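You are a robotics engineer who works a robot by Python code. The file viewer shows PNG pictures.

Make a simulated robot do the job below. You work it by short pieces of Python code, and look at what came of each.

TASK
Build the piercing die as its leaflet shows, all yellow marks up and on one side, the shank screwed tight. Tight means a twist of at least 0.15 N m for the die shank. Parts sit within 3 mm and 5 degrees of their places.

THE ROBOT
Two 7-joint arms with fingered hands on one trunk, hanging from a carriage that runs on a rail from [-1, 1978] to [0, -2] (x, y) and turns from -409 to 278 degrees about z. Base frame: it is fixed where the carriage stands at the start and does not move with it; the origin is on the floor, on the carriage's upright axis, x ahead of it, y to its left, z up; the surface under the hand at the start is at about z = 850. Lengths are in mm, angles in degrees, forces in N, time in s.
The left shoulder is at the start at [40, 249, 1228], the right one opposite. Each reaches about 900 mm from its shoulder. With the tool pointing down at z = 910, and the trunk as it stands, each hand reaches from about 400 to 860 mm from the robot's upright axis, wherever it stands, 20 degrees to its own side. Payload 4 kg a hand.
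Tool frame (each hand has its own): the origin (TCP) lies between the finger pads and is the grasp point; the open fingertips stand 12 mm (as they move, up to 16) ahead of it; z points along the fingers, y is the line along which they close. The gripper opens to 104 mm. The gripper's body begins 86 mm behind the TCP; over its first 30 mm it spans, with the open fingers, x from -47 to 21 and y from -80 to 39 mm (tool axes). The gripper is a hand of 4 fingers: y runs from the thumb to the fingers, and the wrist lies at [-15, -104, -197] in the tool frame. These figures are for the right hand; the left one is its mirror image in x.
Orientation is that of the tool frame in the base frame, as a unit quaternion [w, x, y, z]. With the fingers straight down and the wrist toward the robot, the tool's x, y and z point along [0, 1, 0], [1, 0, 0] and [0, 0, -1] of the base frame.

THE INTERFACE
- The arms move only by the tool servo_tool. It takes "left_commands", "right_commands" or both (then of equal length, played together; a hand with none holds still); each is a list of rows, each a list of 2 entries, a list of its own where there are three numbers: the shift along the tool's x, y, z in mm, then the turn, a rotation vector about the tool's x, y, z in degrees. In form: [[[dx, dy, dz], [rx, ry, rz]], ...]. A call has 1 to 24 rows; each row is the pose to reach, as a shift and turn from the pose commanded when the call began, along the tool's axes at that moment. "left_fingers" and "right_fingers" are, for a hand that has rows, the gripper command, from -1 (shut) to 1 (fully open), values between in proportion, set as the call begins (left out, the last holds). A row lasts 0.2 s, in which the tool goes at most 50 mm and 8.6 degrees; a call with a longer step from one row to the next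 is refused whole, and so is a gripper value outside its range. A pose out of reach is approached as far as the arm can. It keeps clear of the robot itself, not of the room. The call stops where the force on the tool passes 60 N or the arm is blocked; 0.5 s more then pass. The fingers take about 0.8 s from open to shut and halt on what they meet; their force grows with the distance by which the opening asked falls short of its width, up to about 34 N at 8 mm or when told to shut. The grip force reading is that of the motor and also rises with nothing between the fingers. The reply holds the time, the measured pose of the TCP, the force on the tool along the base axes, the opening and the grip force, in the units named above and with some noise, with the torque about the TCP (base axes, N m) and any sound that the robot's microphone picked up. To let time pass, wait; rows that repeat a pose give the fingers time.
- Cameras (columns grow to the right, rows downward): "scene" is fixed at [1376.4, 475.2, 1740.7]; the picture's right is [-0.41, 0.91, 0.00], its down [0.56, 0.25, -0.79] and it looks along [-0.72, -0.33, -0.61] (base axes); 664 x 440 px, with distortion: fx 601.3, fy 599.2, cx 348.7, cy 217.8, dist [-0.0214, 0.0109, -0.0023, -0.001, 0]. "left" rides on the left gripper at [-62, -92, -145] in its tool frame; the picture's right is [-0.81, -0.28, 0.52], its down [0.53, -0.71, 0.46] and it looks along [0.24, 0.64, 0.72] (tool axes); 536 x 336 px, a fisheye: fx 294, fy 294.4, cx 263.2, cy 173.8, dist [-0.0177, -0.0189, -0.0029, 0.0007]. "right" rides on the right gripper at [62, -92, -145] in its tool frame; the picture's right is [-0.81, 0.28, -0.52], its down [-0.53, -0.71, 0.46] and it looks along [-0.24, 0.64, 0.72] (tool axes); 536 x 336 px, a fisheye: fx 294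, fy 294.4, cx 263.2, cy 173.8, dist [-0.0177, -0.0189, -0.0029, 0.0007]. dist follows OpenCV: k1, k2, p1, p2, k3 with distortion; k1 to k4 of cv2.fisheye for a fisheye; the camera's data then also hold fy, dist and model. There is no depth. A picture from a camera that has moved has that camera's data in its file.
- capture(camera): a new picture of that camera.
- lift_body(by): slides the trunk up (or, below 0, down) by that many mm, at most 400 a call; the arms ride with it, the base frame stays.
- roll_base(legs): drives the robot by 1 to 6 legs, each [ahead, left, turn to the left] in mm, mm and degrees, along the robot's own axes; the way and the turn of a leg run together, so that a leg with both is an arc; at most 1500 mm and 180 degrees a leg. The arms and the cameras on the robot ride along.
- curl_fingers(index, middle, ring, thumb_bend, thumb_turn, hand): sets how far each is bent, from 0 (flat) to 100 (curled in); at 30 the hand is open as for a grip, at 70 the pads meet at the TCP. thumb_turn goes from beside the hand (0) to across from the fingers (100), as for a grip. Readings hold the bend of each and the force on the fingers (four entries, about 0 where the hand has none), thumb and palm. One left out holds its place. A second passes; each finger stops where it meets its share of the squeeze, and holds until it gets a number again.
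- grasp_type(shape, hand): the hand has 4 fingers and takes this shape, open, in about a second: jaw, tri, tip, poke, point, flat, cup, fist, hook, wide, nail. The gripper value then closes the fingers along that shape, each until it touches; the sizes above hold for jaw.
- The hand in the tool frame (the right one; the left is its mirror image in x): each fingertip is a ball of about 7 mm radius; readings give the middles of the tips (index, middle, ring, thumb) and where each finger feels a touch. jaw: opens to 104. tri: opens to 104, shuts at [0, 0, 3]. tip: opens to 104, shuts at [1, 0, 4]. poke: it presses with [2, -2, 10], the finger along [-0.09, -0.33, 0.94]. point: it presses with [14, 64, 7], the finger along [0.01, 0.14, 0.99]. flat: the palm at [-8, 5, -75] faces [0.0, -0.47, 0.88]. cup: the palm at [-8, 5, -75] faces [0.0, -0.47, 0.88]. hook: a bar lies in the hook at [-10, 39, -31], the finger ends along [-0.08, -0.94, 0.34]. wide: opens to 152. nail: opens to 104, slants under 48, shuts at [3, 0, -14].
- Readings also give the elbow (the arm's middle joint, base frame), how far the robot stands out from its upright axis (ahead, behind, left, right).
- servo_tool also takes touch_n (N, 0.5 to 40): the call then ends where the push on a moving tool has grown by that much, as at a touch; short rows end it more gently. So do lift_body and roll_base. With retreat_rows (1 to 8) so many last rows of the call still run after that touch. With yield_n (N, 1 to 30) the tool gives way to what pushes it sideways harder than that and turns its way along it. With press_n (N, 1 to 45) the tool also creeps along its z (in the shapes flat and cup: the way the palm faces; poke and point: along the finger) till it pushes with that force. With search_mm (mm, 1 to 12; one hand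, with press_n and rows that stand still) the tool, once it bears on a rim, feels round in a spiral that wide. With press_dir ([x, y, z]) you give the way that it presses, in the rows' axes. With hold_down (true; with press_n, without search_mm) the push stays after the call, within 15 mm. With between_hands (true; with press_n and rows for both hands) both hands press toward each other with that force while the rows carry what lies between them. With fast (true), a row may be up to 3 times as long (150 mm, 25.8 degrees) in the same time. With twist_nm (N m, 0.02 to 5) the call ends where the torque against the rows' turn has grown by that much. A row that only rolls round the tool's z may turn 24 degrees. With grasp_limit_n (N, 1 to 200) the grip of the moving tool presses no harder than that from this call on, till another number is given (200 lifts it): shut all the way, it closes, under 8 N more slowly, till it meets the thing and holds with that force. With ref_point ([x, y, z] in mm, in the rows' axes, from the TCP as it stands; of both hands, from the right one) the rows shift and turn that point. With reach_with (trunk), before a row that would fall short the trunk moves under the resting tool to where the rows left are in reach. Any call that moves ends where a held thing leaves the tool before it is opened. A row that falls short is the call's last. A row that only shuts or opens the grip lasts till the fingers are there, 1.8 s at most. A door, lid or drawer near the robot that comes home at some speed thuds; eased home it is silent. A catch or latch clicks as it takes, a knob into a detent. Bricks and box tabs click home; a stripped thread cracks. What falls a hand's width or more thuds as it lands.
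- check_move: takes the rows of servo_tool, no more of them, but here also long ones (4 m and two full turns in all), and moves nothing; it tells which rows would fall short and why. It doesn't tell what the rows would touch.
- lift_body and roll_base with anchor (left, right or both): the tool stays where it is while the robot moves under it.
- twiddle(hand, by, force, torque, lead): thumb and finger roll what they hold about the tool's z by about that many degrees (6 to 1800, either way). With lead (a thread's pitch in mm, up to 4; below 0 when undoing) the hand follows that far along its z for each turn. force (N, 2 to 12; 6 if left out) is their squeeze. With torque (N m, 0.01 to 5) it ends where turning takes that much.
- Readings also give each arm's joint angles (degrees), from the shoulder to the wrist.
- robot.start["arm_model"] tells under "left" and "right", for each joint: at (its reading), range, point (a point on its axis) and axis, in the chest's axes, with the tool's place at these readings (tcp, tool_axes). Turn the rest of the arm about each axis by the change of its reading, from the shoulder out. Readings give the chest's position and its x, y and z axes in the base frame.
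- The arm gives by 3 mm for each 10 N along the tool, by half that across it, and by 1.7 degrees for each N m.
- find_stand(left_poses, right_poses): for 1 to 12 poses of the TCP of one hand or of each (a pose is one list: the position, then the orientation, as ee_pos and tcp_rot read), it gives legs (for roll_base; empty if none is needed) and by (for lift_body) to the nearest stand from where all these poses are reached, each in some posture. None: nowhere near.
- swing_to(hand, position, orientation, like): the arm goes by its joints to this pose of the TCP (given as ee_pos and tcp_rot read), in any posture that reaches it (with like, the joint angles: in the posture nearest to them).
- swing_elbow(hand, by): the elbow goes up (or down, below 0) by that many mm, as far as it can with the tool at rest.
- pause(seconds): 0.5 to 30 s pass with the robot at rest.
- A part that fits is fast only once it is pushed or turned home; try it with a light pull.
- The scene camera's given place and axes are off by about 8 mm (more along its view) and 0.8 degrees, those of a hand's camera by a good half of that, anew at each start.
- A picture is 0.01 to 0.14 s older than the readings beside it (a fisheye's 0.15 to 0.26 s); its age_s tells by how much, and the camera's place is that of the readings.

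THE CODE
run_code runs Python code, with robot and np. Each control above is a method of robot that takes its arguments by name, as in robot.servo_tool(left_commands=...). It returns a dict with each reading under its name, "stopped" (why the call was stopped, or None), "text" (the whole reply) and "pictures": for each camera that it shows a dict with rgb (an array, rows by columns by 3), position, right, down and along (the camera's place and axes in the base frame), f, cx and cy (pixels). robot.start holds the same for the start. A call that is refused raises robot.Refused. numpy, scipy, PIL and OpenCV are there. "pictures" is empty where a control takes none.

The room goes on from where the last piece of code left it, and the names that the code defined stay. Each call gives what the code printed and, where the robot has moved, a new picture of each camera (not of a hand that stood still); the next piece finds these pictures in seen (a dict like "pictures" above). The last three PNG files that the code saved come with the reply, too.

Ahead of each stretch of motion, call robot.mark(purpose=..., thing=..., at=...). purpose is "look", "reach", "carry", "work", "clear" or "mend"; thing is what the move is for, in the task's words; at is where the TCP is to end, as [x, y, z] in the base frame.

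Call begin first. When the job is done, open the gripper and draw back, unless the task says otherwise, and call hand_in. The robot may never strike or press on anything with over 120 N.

Request:
begin()

```text
The code runs in /workdir/runs/start0.
time: 0.0
left_ee_pos: [567.8, 218.8, 1178.3]
left_tcp_rot: [0.001, 0.707, 0.708, 0.0]
left_wrist_force: [0.3, -0.2, -0.3]
left_torque: [0.03, 0.01, 0.01]
left_gripper_width: 104.0
left_grasp_force: 0.0
left_shape: jaw
left_bend: [30.0, 30.0, 30.0, 30.0, 97.0]
left_finger forces: [0.0, 0.0, 0.0, 0.1, 0.0, 0.0]
left_fingertips: [[-5.9, 58.9, 3.0], [11.6, 59.3, 3.6], [28.4, 59.8, -0.3], [-0.3, -59.1, 2.3]]
left_joint angles: [58.5, 26.9, -22.3, 107.8, 35.7, -115.2, 30.5]
left_elbow: [306.2, 387.1, 1099.0]
right_ee_pos: [561.5, -318.4, 1143.1]
right_tcp_rot: [0.0, 0.707, 0.708, 0.0]
right_wrist_force: [-0.4, -0.9, -0.5]
right_torque: [-0.01, 0.01, 0.01]
right_gripper_width: 103.7
right_grasp_force: 0.1
right_shape: jaw
right_bend: [30.0, 30.0, 30.0, 30.0, 97.0]
right_finger forces: [0.0, 0.1, 0.0, 0.0, 0.1, 0.0]
right_fingertips: [[6.1, 58.1, 3.3], [-11.2, 60.1, 4.2], [-27.6, 59.0, 0.1], [-0.2, -58.9, 1.7]]
right_joint angles: [49.9, 44.9, -17.7, 109.6, 48.1, -103.6, 26.9]
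right_elbow: [238.6, -468.8, 1099.3]
trunk travel left (down, up): [-350.0, 413.0]
robot x, y, heading: [-1.2, 2.9, -0.0]
stands out: [644.0, 94.0, 461.0, 553.0]
chest position: [0.2, 1.7, 1229.1]
chest axes: [[1.0, 0.0, 0.0], [0.0, 1.0, 0.0], [0.0, 0.0, 1.0]]
at 0 s; pictures: scene, right, left
```

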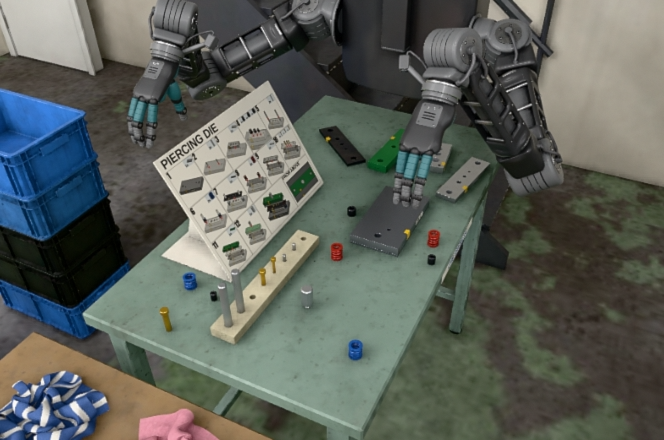

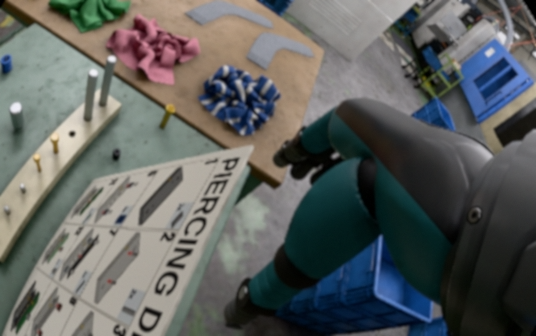

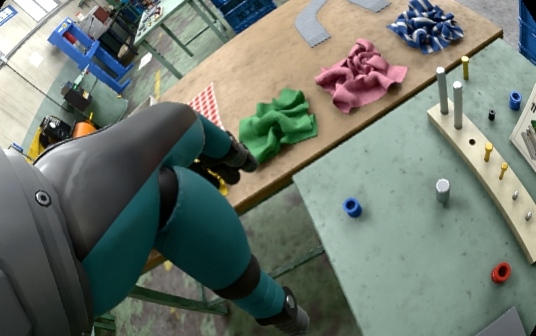

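```python
import cv2, numpy as np, os
from PIL import Image
print(os.getcwd(), os.listdir('.'))
print(robot.start.keys())
for k,v in robot.start['pictures'].items():
    print(k,{a:(b if a!='rgb' else b.shape) for a,b in v.items()})
sc=robot.start['pictures']['scene']['rgb']
def crop(img,x0,y0,x1,y1,s,name):
    c=img[y0:y1,x0:x1]
    c=cv2.resize(c,None,fx=s,fy=s,interpolation=cv2.INTER_CUBIC)
    Image.fromarray(c).save(name)
crop(sc,140,70,340,290,5,'a.png')
crop(sc,300,110,520,290,5,'b.png')
crop(sc,140,220,400,380,5,'c.png')
print(robot.start['arm_model'])
```

```text
/workdir/runs/start0 ['now.json', '.link', '.new', '.mark', '.shown', 'printed.txt', 'pics']
dict_keys(['stopped', 'text', 'time', 'left_ee_pos', 'left_tcp_rot', 'left_wrist_force', 'left_torque', 'left_gripper_width', 'left_grasp_force', 'left_shape', 'left_bend', 'left_finger forces', 'left_fingertips', 'left_joint angles', 'left_elbow', 'right_ee_pos', 'right_tcp_rot', 'right_wrist_force', 'right_torque', 'right_gripper_width', 'right_grasp_force', 'right_shape', 'right_bend', 'right_finger forces', 'right_fingertips', 'right_joint angles', 'right_elbow', 'trunk travel left (down, up)', 'robot x, y, heading', 'stands out', 'chest position', 'chest axes', 'pictures', 'arm_model'])
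scene {'position': array([1376.4,  475.2, 1740.7]), 'right': array([-0.4133,  0.9106,  0.    ]), 'down': array([ 0.5572,  0.2529, -0.7909]), 'along': array([-0.7202, -0.3268, -0.6119]), 'f': 601.3, 'cx': 348.7, 'cy': 217.8, 'fy': 599.2, 'dist': array([-0.0214,  0.0109, -0.0023, -0.001 ,  0.    ]), 'model': 'radial', 'age_s': 0.079, 'rgb': (440, 664, 3)}
right {'position': array([ 471.2, -256.6, 1286.8]), 'right': array([ 0.276 , -0.8105,  0.5166]), 'down': array([-0.7128, -0.5332, -0.4557]), 'along': array([ 0.6448, -0.2425, -0.7249]), 'f': 294.0, 'cx': 263.2, 'cy': 173.8, 'fy': 294.4, 'dist': array([-0.0177, -0.0189, -0.0029,  0.0007]), 'model': 'fisheye', 'age_s': 0.179, 'rgb': (336, 536, 3)}
left {'position': array([ 476.3,  156.3, 1324.4]), 'right': array([-0.2756, -0.8104, -0.517 ]), 'down': array([-0.7134,  0.533 , -0.4549]), 'along': array([ 0.6442,  0.2435, -0.7251]), 'f': 294.0, 'cx': 263.2, 'cy': 173.8, 'fy': 294.4, 'dist': array([-0.0177, -0.0189, -0.0029,  0.0007]), 'model': 'fisheye', 'age_s': 0.208, 'rgb': (336, 536, 3)}
{'left': {'at': [58.52, 26.88, -22.26, 107.78, 35.69, -115.16, 30.53], 'range': [[-66.0, 170.0], [-23.0, 147.0], [-147.0, 147.0], [2.0, 144.0], [-164.0, 164.0], [-115.0, 115.0], [-172.0, 172.0]], 'point': [[40.0, 176.5, 0.0], [40.0, 248.3, 0.0], [114.0, 292.3, -45.3], [306.2, 384.6, -129.6], [375.7, 342.9, -45.7], [463.4, 233.0, 147.6], [496.5, 233.0, 103.7]], 'axis': [[0.0, -1.0, 0.0], [0.5222, 0.0, 0.8528], [-0.7607, -0.4521, 0.4658], [0.159, -0.8255, -0.5415], [-0.3669, 0.4598, -0.8087], [-0.4056, -0.8614, -0.3057], [-0.6018, -0.0001, 0.7986]], 'slides': [False, False, False, False, False, False, False], 'tcp': [567.8, 218.0, -49.6], 'tool_axes': [[-0.0001, 1.0, 0.0], [1.0, 0.0001, 0.0], [0.0, 0.0, -1.0]]}, 'right': {'at': [49.94, 44.94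, -17.72, 109.59, 48.14, -103.59, 26.87], 'range': [[-66.0, 170.0], [-23.0, 147.0], [-147.0, 147.0], [2.0, 144.0], [-164.0, 164.0], [-115.0, 115.0], [-172.0, 172.0]], 'point': [[40.0, -176.5, 0.0], [40.0, -248.3, 0.0], [92.7, -317.0, -44.3], [239.7, -470.8, -129.6], [325.4, -439.6, -57.0], [457.1, -334.5, 112.6], [490.2, -334.5, 68.7]], 'axis': [[0.0, -1.0, 0.0], [-0.6436, 0.0, -0.7654], [0.5418, -0.7064, -0.4556], [-0.3191, -0.6743, 0.6659], [0.5509, 0.4398, 0.7093], [0.3614, -0.8918, 0.2723], [0.6018, 0.0, -0.7986]], 'slides': [False, False, False, False, False, False, False], 'tcp': [561.5, -319.5, -84.7], 'tool_axes': [[-0.0004, 1.0, -0.0003], [1.0, 0.0004, 0.0], [0.0, -0.0003, -1.0]]}}
at 0 s; pictures: a.png, b.png, c.png
```

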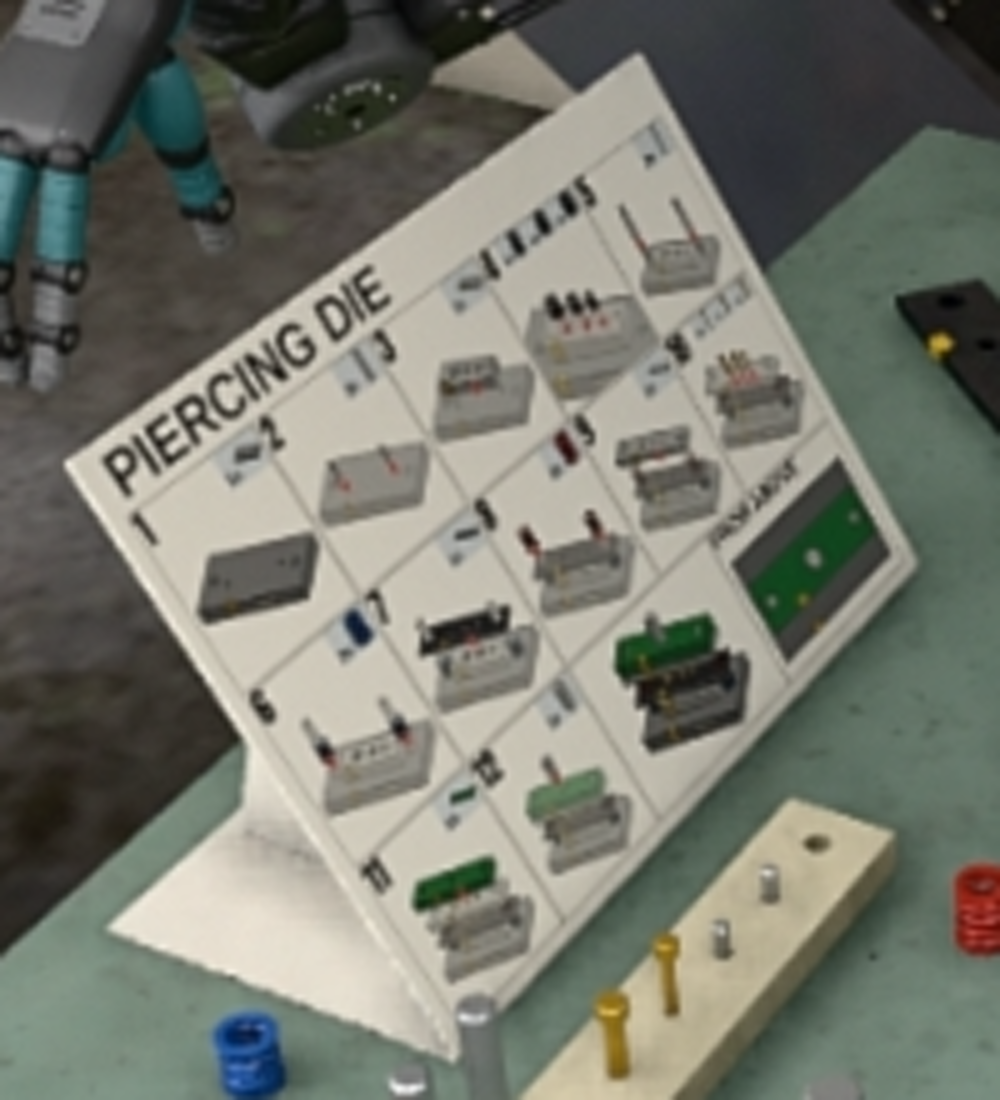

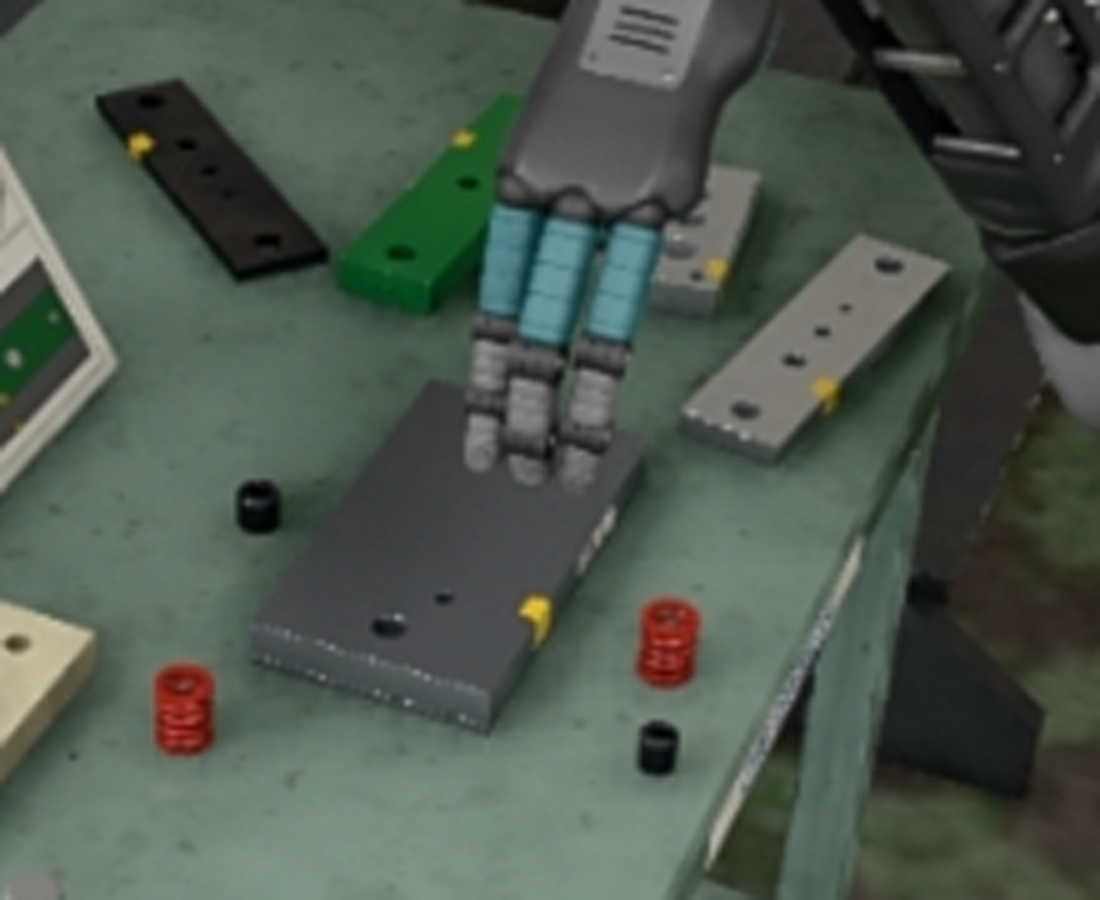

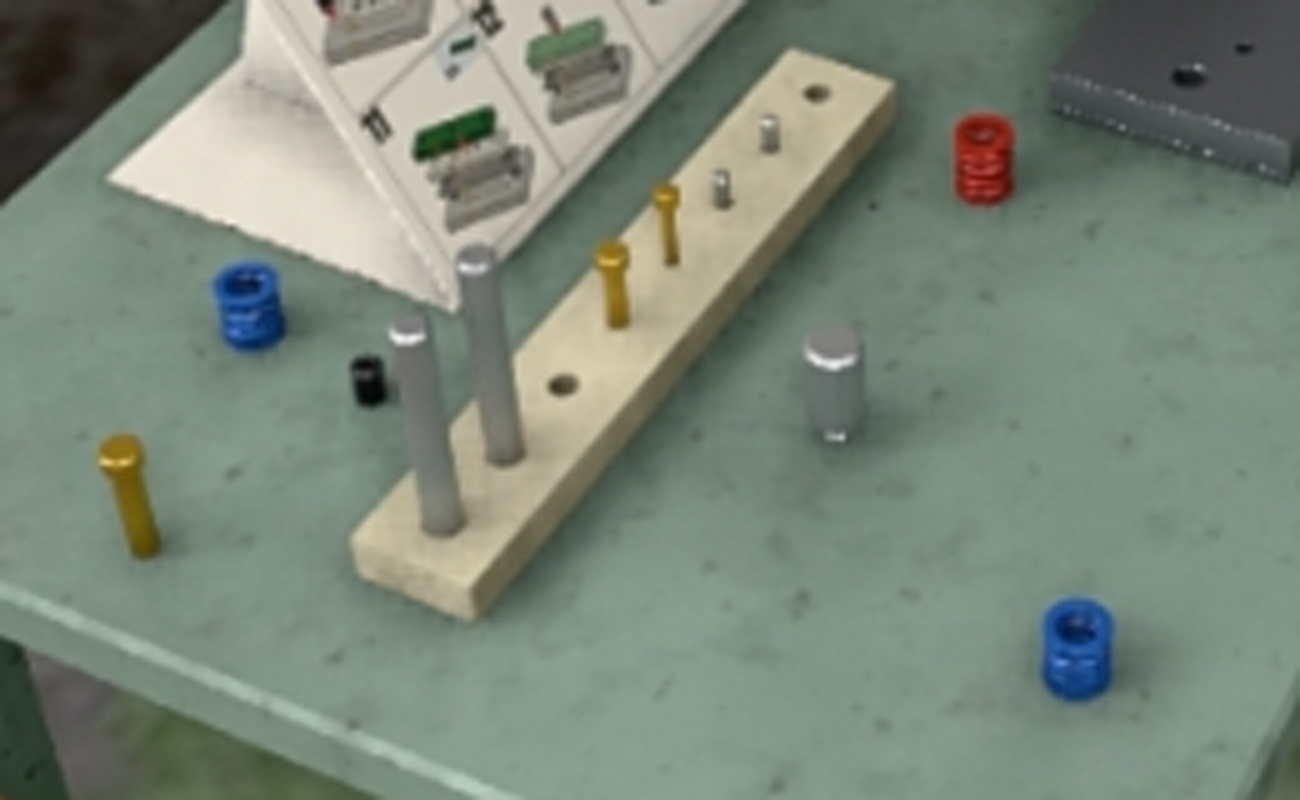

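```python
from scipy.spatial.transform import Rotation as Rot
np.set_printoptions(precision=2,suppress=True,linewidth=150)
def cap(cam,n=1):
    ims=[];p=None
    for i in range(n):
        r=robot.capture(camera=cam)
        p=r['pictures'][cam]; ims.append(p['rgb'].astype(np.float32))
    p=dict(p); p['rgbf']=np.mean(ims,0); p['rgb']=np.clip(p['rgbf']+.5,0,255).astype(np.uint8); p['all']=ims
    return p
def Rcam(p): 
    R=np.array([p['right'],p['down'],p['along']],float)
    u,s,vt=np.linalg.svd(R); return u@vt
def K(p): return np.array([[p['f'],0,p['cx']],[0,p['fy'],p['cy']],[0,0,1.]])
def proj(p,X):
    X=np.asarray(X,float); sh=X.shape[:-1]; X=X.reshape(-1,3)
    c=(X-p['position'])@Rcam(p).T
    d=np.asarray(p['dist'],float)
    if p['model']=='fisheye':
        r=np.hypot(c[:,0],c[:,1])+1e-12; th=np.arctan2(r,c[:,2])
        td=th*(1+d[0]*th**2+d[1]*th**4+d[2]*th**6+d[3]*th**8)
        x=c[:,0]/r*td;y=c[:,1]/r*td
    else:
        x0=c[:,0]/c[:,2];y0=c[:,1]/c[:,2];r2=x0*x0+y0*y0
        k=1+d[0]*r2+d[1]*r2**2+d[4]*r2**3
        x=x0*k+2*d[2]*x0*y0+d[3]*(r2+2*x0*x0); y=y0*k+d[2]*(r2+2*y0*y0)+2*d[3]*x0*y0
    return np.stack([x*p['f']+p['cx'],y*p['fy']+p['cy']],-1).reshape(sh+(2,))
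def ray(p,uv):
    uv=np.asarray(uv,float).reshape(-1,2); d=np.asarray(p['dist'],float)
    if p['model']=='fisheye':
        x=(uv[:,0]-p['cx'])/p['f'];y=(uv[:,1]-p['cy'])/p['fy'];td=np.hypot(x,y)+1e-12;th=td.copy()
        for i in range(20):
            f=th*(1+d[0]*th**2+d[1]*th**4+d[2]*th**6+d[3]*th**8)-td
            fp=1+3*d[0]*th**2+5*d[1]*th**4+7*d[2]*th**6+9*d[3]*th**8
            th-=f/fp
        c=np.stack([x/td*np.sin(th),y/td*np.sin(th),np.cos(th)],-1)
    else:
        n=cv2.undistortPoints(uv.reshape(-1,1,2),K(p),d).reshape(-1,2)
        c=np.c_[n,np.ones(len(n))]; c/=np.linalg.norm(c,axis=1)[:,None]
    return c@Rcam(p)
def onz(p,uv,z):
    r=ray(p,uv); t=(z-p['position'][2])/r[:,2]
    o=p['position']+r*t[:,None]
    return o[0] if len(o)==1 else o
def tri(obs):
    A=np.zeros((3,3));b=np.zeros(3)
    for p,uv in obs:
        d=ray(p,uv)[0];M=np.eye(3)-np.outer(d,d);A+=M;b+=M@p['position']
    X=np.linalg.solve(A,b)
    return X,[float(np.round(np.linalg.norm(proj(p,X)-uv),2)) for p,uv in obs]
def zoom(p,x0,y0,x1,y1,s,name,gamma=1.0,grid=10,pts=None):
    img=p['rgbf'] if 'rgbf' in p else p['rgb'].astype(np.float32)
    xs=(np.arange(int((x1-x0)*s))/s+x0).astype(np.float32); ys=(np.arange(int((y1-y0)*s))/s+y0).astype(np.float32)
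    mx,my=np.meshgrid(xs,ys)
    c=cv2.remap(img,mx,my,cv2.INTER_CUBIC)
    c=(np.clip(c/255,0,1)**gamma*255).astype(np.uint8).copy()
    if grid:
        for x in range(int(np.ceil(x0/grid))*grid,int(x1),grid):
            X=int((x-x0)*s); cv2.line(c,(X,0),(X,8),(255,255,0),1); cv2.putText(c,str(x),(X+2,20),0,0.4,(255,255,0),1)
        for y in range(int(np.ceil(y0/grid))*grid,int(y1),grid):
            Y=int((y-y0)*s); cv2.line(c,(0,Y),(8,Y),(255,255,0),1); cv2.putText(c,str(y),(10,Y+4),0,0.4,(255,255,0),1)
    if pts is not None:
        for u,v in np.asarray(pts).reshape(-1,2):
            cv2.circle(c,(int(round((u-x0)*s)),int(round((v-y0)*s))),1,(255,0,255),-1)
    if name: Image.fromarray(c).save(name)
    return c
S0=cap('scene',24); L0=cap('left',12); R0=cap('right',12)
print(np.std(S0['all'],0).mean())
# leaflet corners from the zoom
q=np.array([[140+65/5,70+465/5],[140+640/5,70+52/5],[140+918/5,70+565/5],[140+455/5,70+1052/5]],np.float32)-0.4
W,H=1600,1130
Hm=cv2.getPerspectiveTransform(q,np.float32([[0,0],[W,0],[W,H],[0,H]]))
lf=cv2.warpPerspective(S0['rgbf'],Hm,(W,H),flags=cv2.INTER_LANCZOS4)
Image.fromarray(np.clip(lf,0,255).astype(np.uint8)).save('a.png')
zoom(R0,0,130,270,336,5,'b.png')
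zoom(L0,320,40,536,336,4,'c.png')
```

```text
0.7397977
at 0 s; pictures: a.png, b.png, c.png
```

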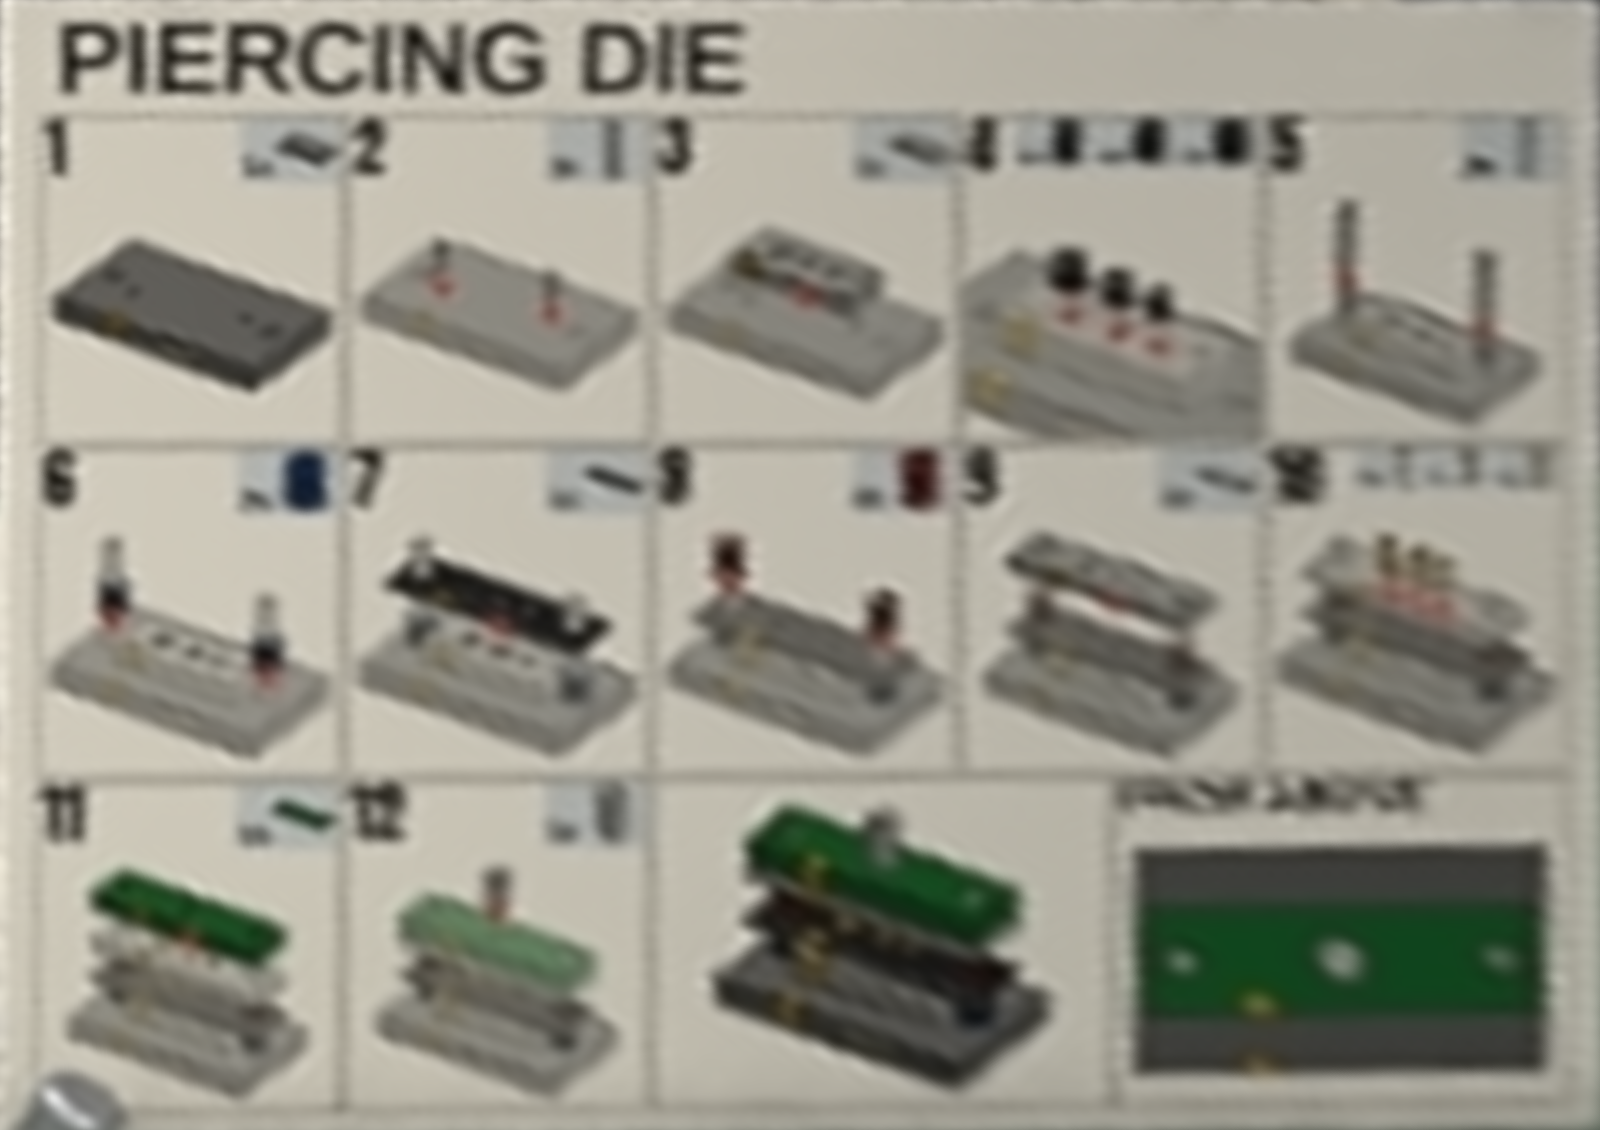

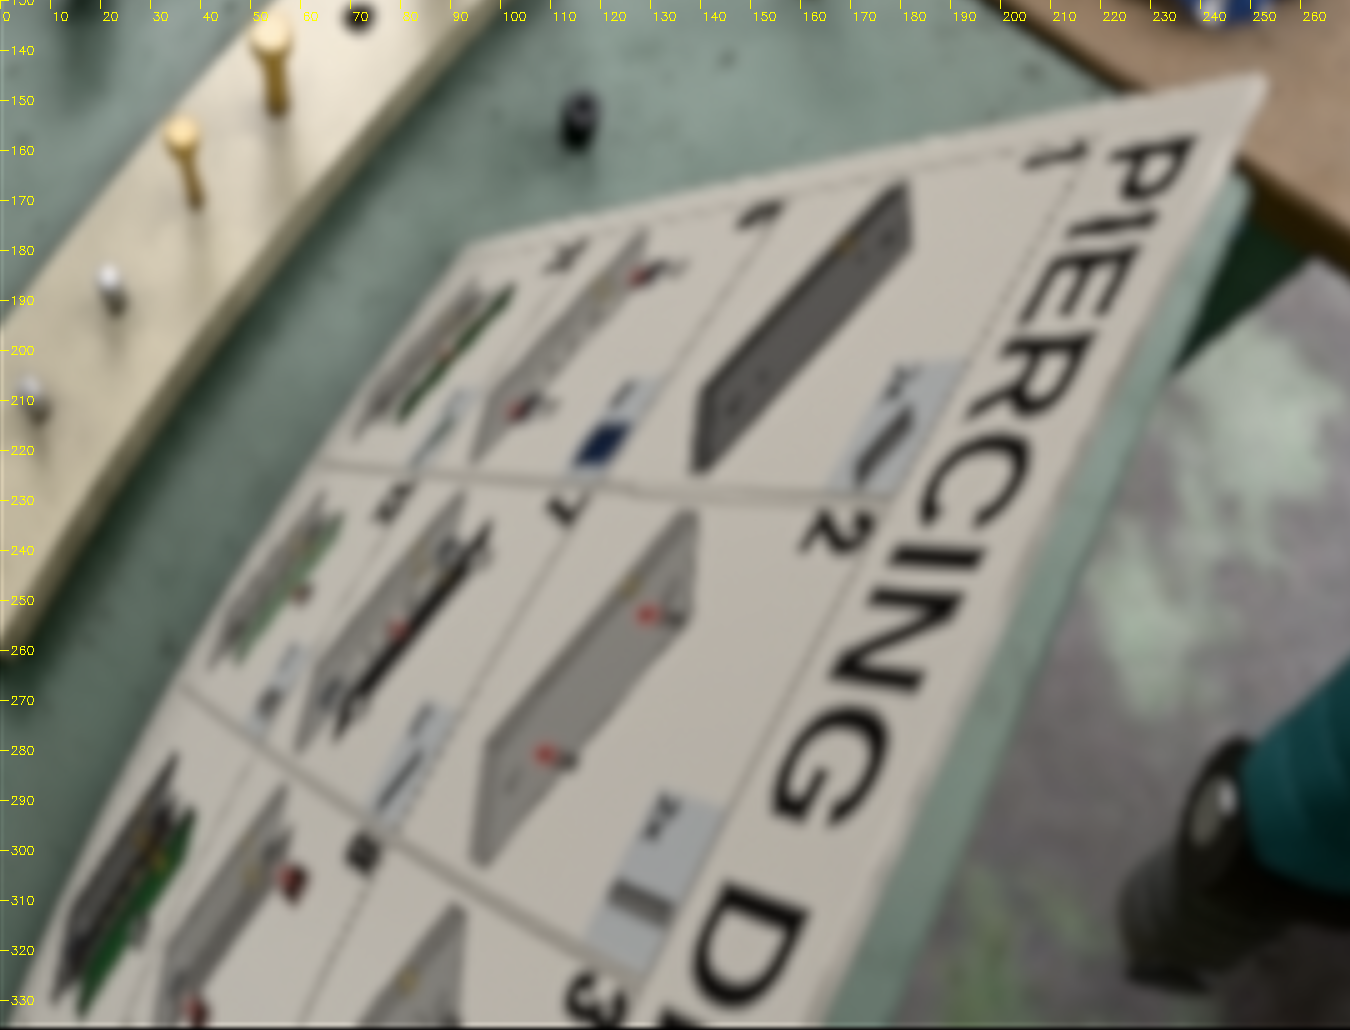

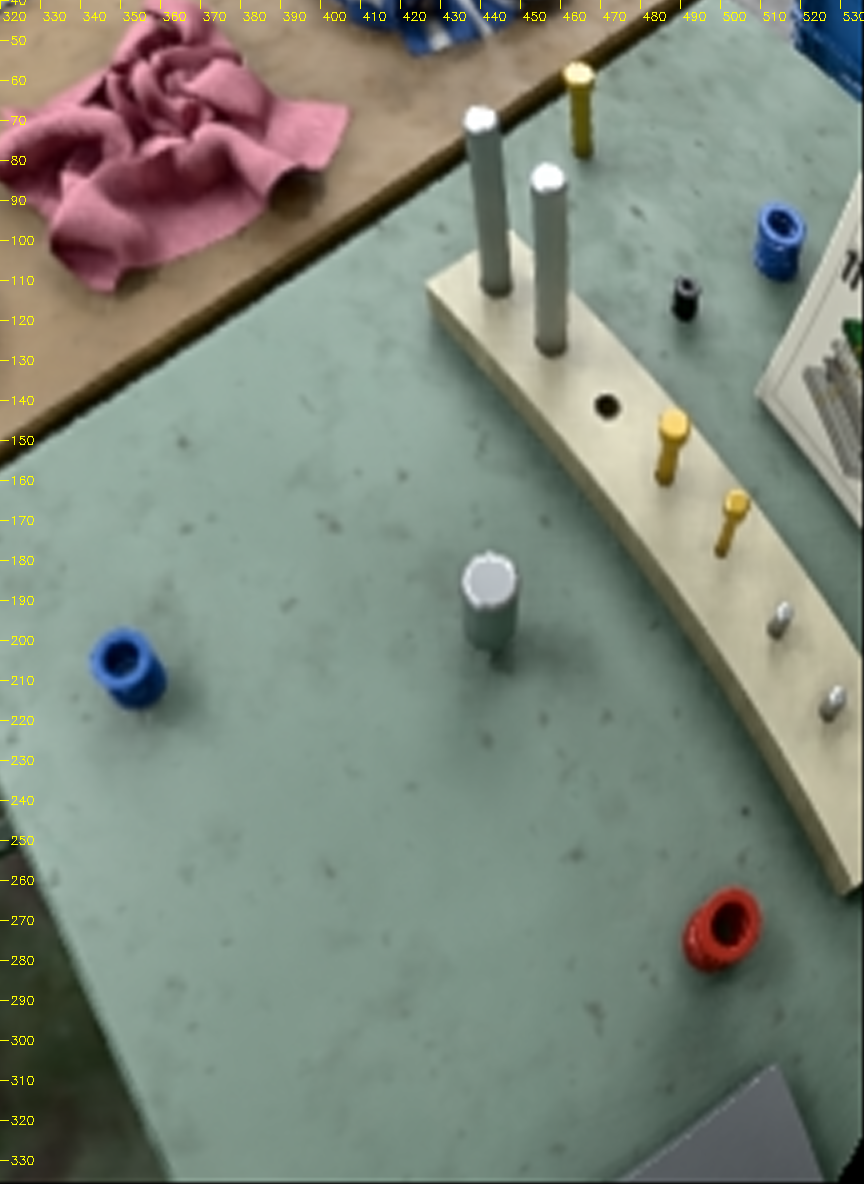

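```python
def ortho(p,x0,x1,y0,y1,z,s,name=None,grid=50,gamma=1.0,pts=None):
    # up = +x, left = +y
    xs=x1-np.arange(int((x1-x0)*s))/s; ys=y1-np.arange(int((y1-y0)*s))/s
    Y,X=np.meshgrid(ys,xs)
    uv=proj(p,np.stack([X,Y,np.full_like(X,z)],-1)).astype(np.float32)
    img=p['rgbf'] if 'rgbf' in p else p['rgb'].astype(np.float32)
    c=cv2.remap(img,uv[...,0],uv[...,1],cv2.INTER_CUBIC)
    c=(np.clip(c/255,0,1)**gamma*255).astype(np.uint8).copy()
    if grid:
        for x in range(int(np.ceil(x0/grid))*grid,int(x1)+1,grid):
            r=int(round((x1-x)*s)); cv2.line(c,(0,r),(10,r),(255,255,0),1); cv2.putText(c,str(x),(12,r+4),0,0.4,(255,255,0),1)
            for y in range(int(np.ceil(y0/grid))*grid,int(y1)+1,grid):
                cv2.circle(c,(int(round((y1-y)*s)),r),1,(255,255,0),-1)
        for y in range(int(np.ceil(y0/grid))*grid,int(y1)+1,grid):
            cc=int(round((y1-y)*s)); cv2.line(c,(cc,0),(cc,10),(255,255,0),1); cv2.putText(c,str(y),(cc+2,22),0,0.4,(255,255,0),1)
    if pts is not None:
        for q in pts: cv2.drawMarker(c,(int(round((y1-q[1])*s)),int(round((x1-q[0])*s))),(255,0,255),0,9,1)
    if name: Image.fromarray(c).save(name)
    return c
ortho(S0,50,1050,-400,400,850,1.4,'a.png')
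ortho(L0,50,1050,-400,400,850,1.4,'b.png')
ortho(R0,50,1050,-400,400,850,1.4,'c.png');
```

```text
at 0 s; pictures: a.png, b.png, c.png
```

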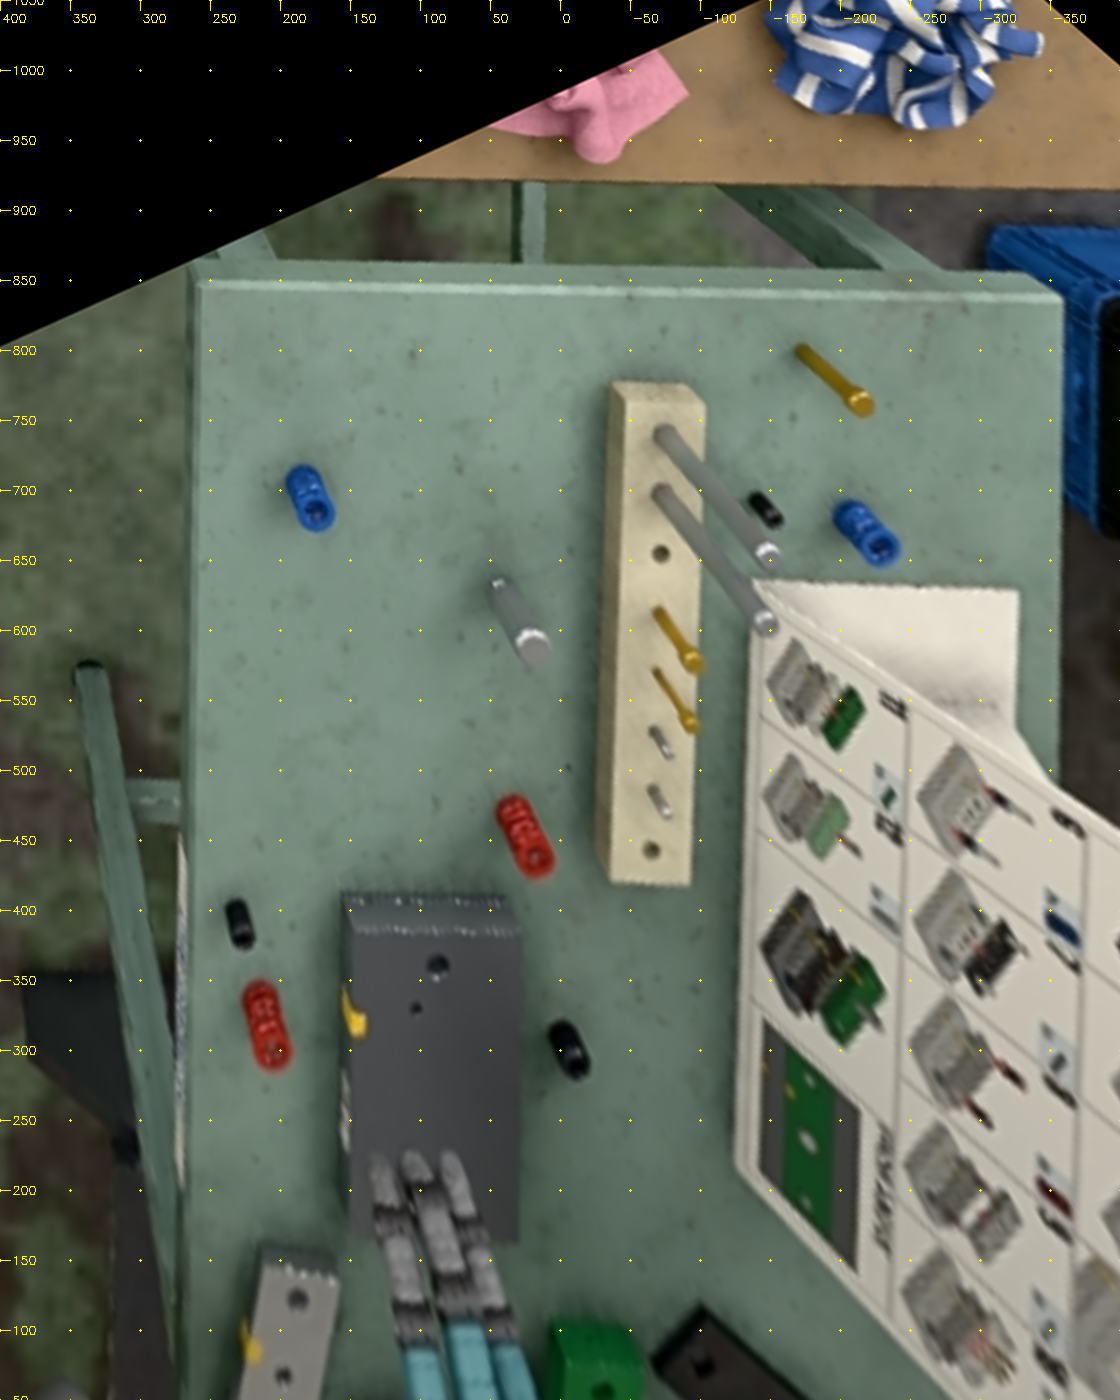

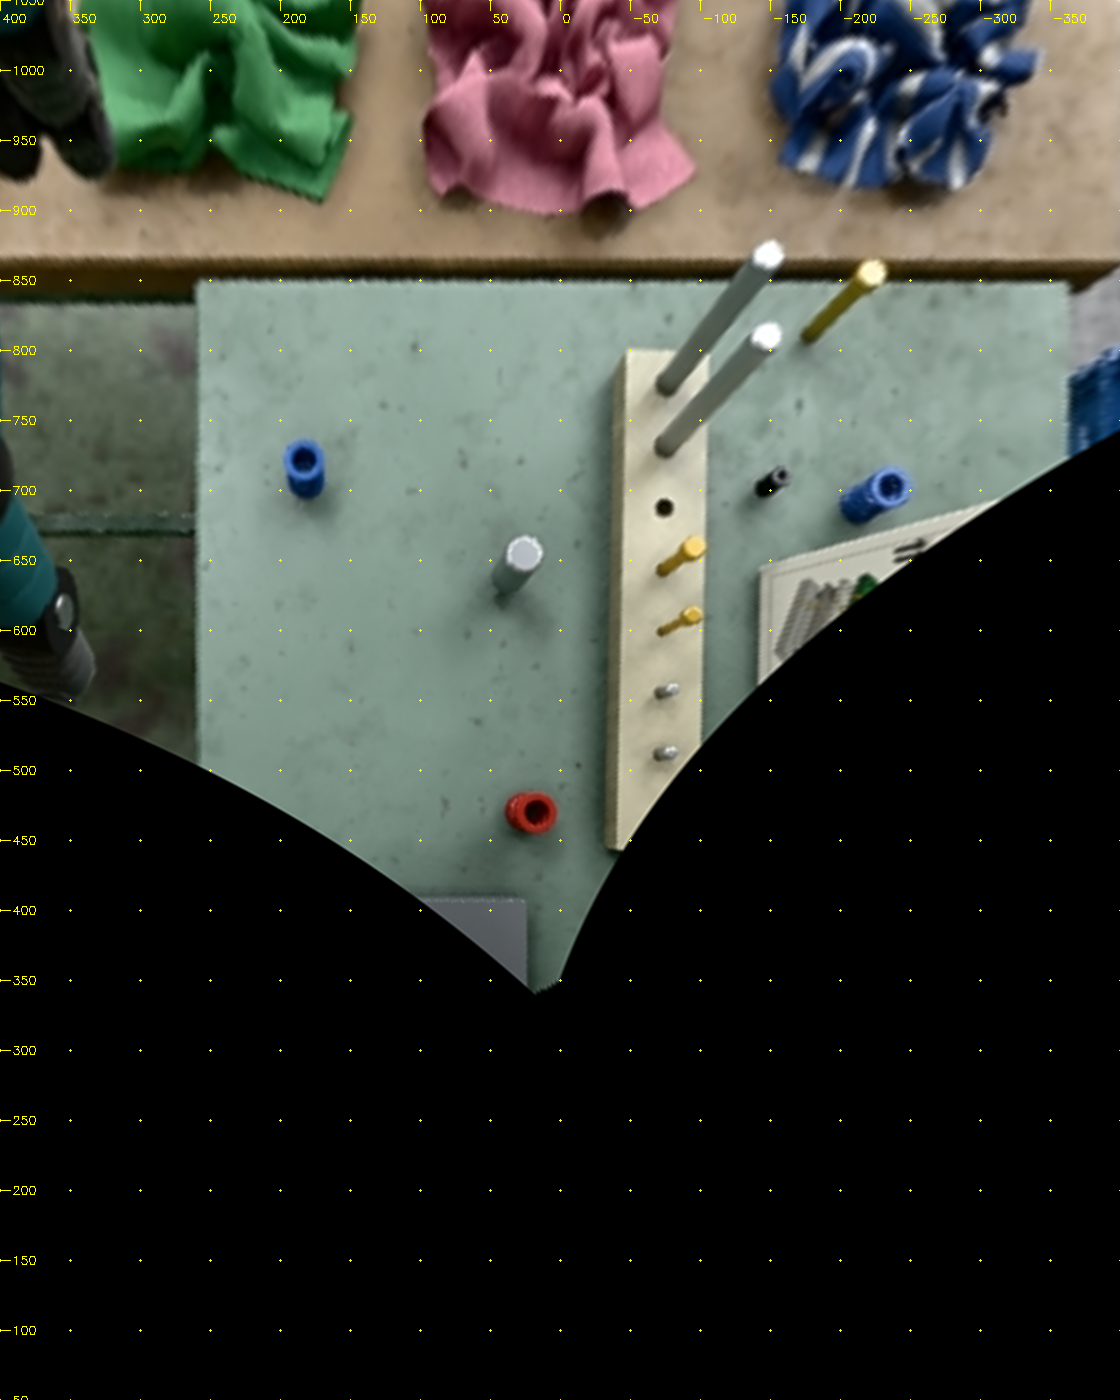

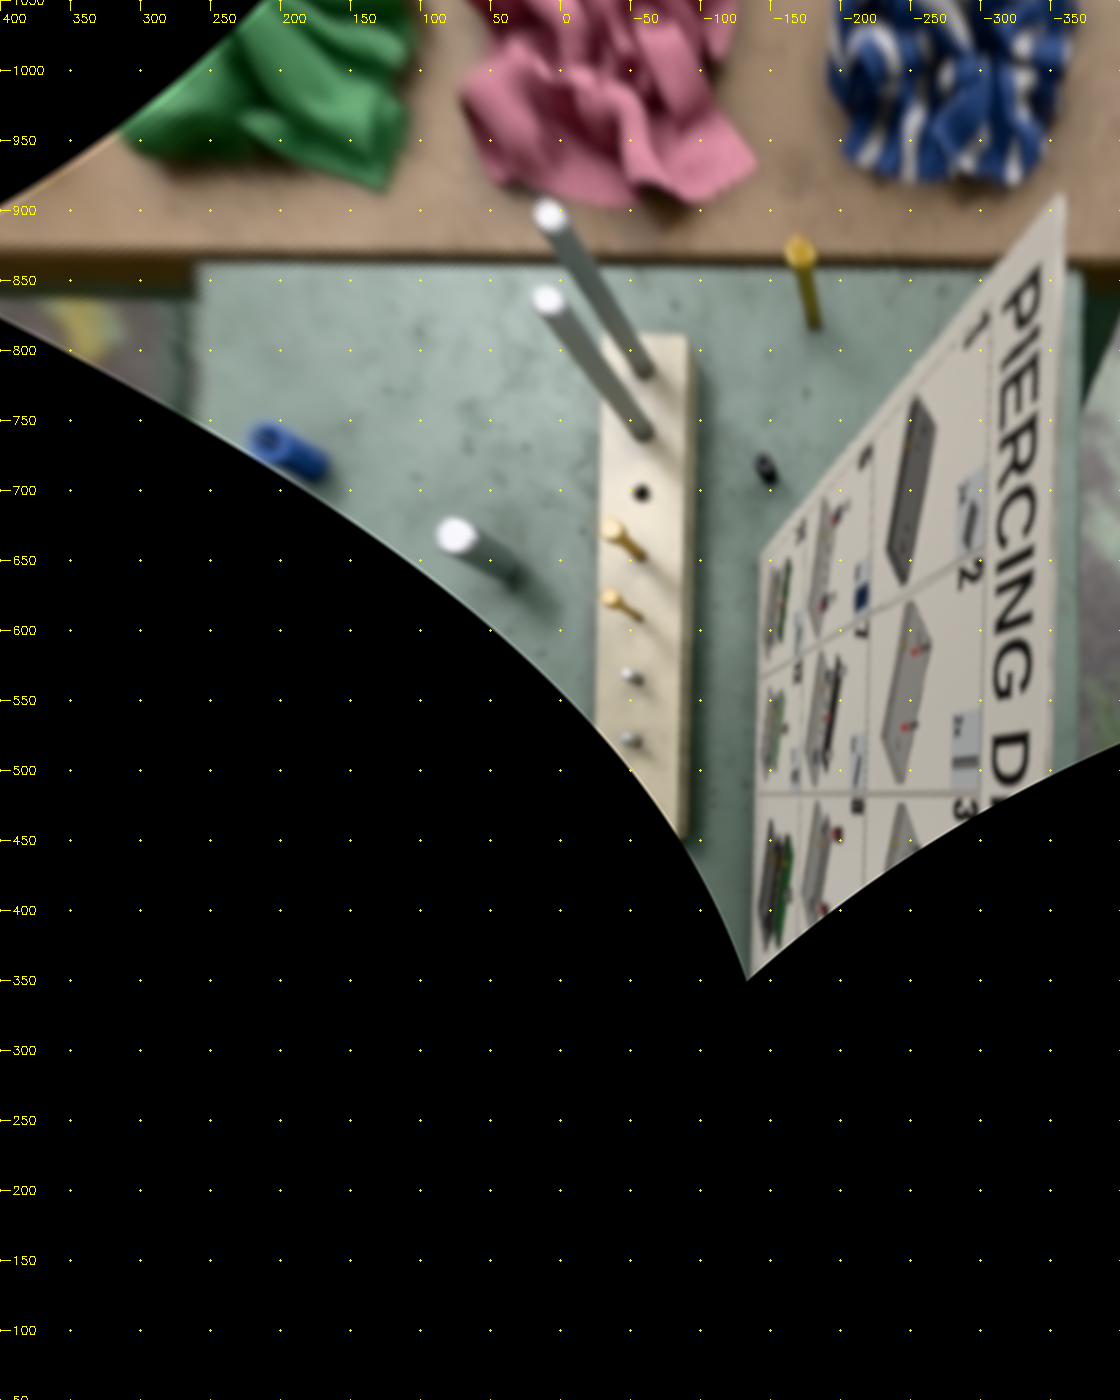

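```python
ortho(S0,-400,500,-400,400,850,1.4,'a.png')
ortho(S0,-200,450,-300,300,865,2.,'b.png',gamma=0.7)
zoom(S0,280,0,664,360,3,'c.png',grid=20,gamma=0.7);
```

```text
at 0 s; pictures: a.png, b.png, c.png
```

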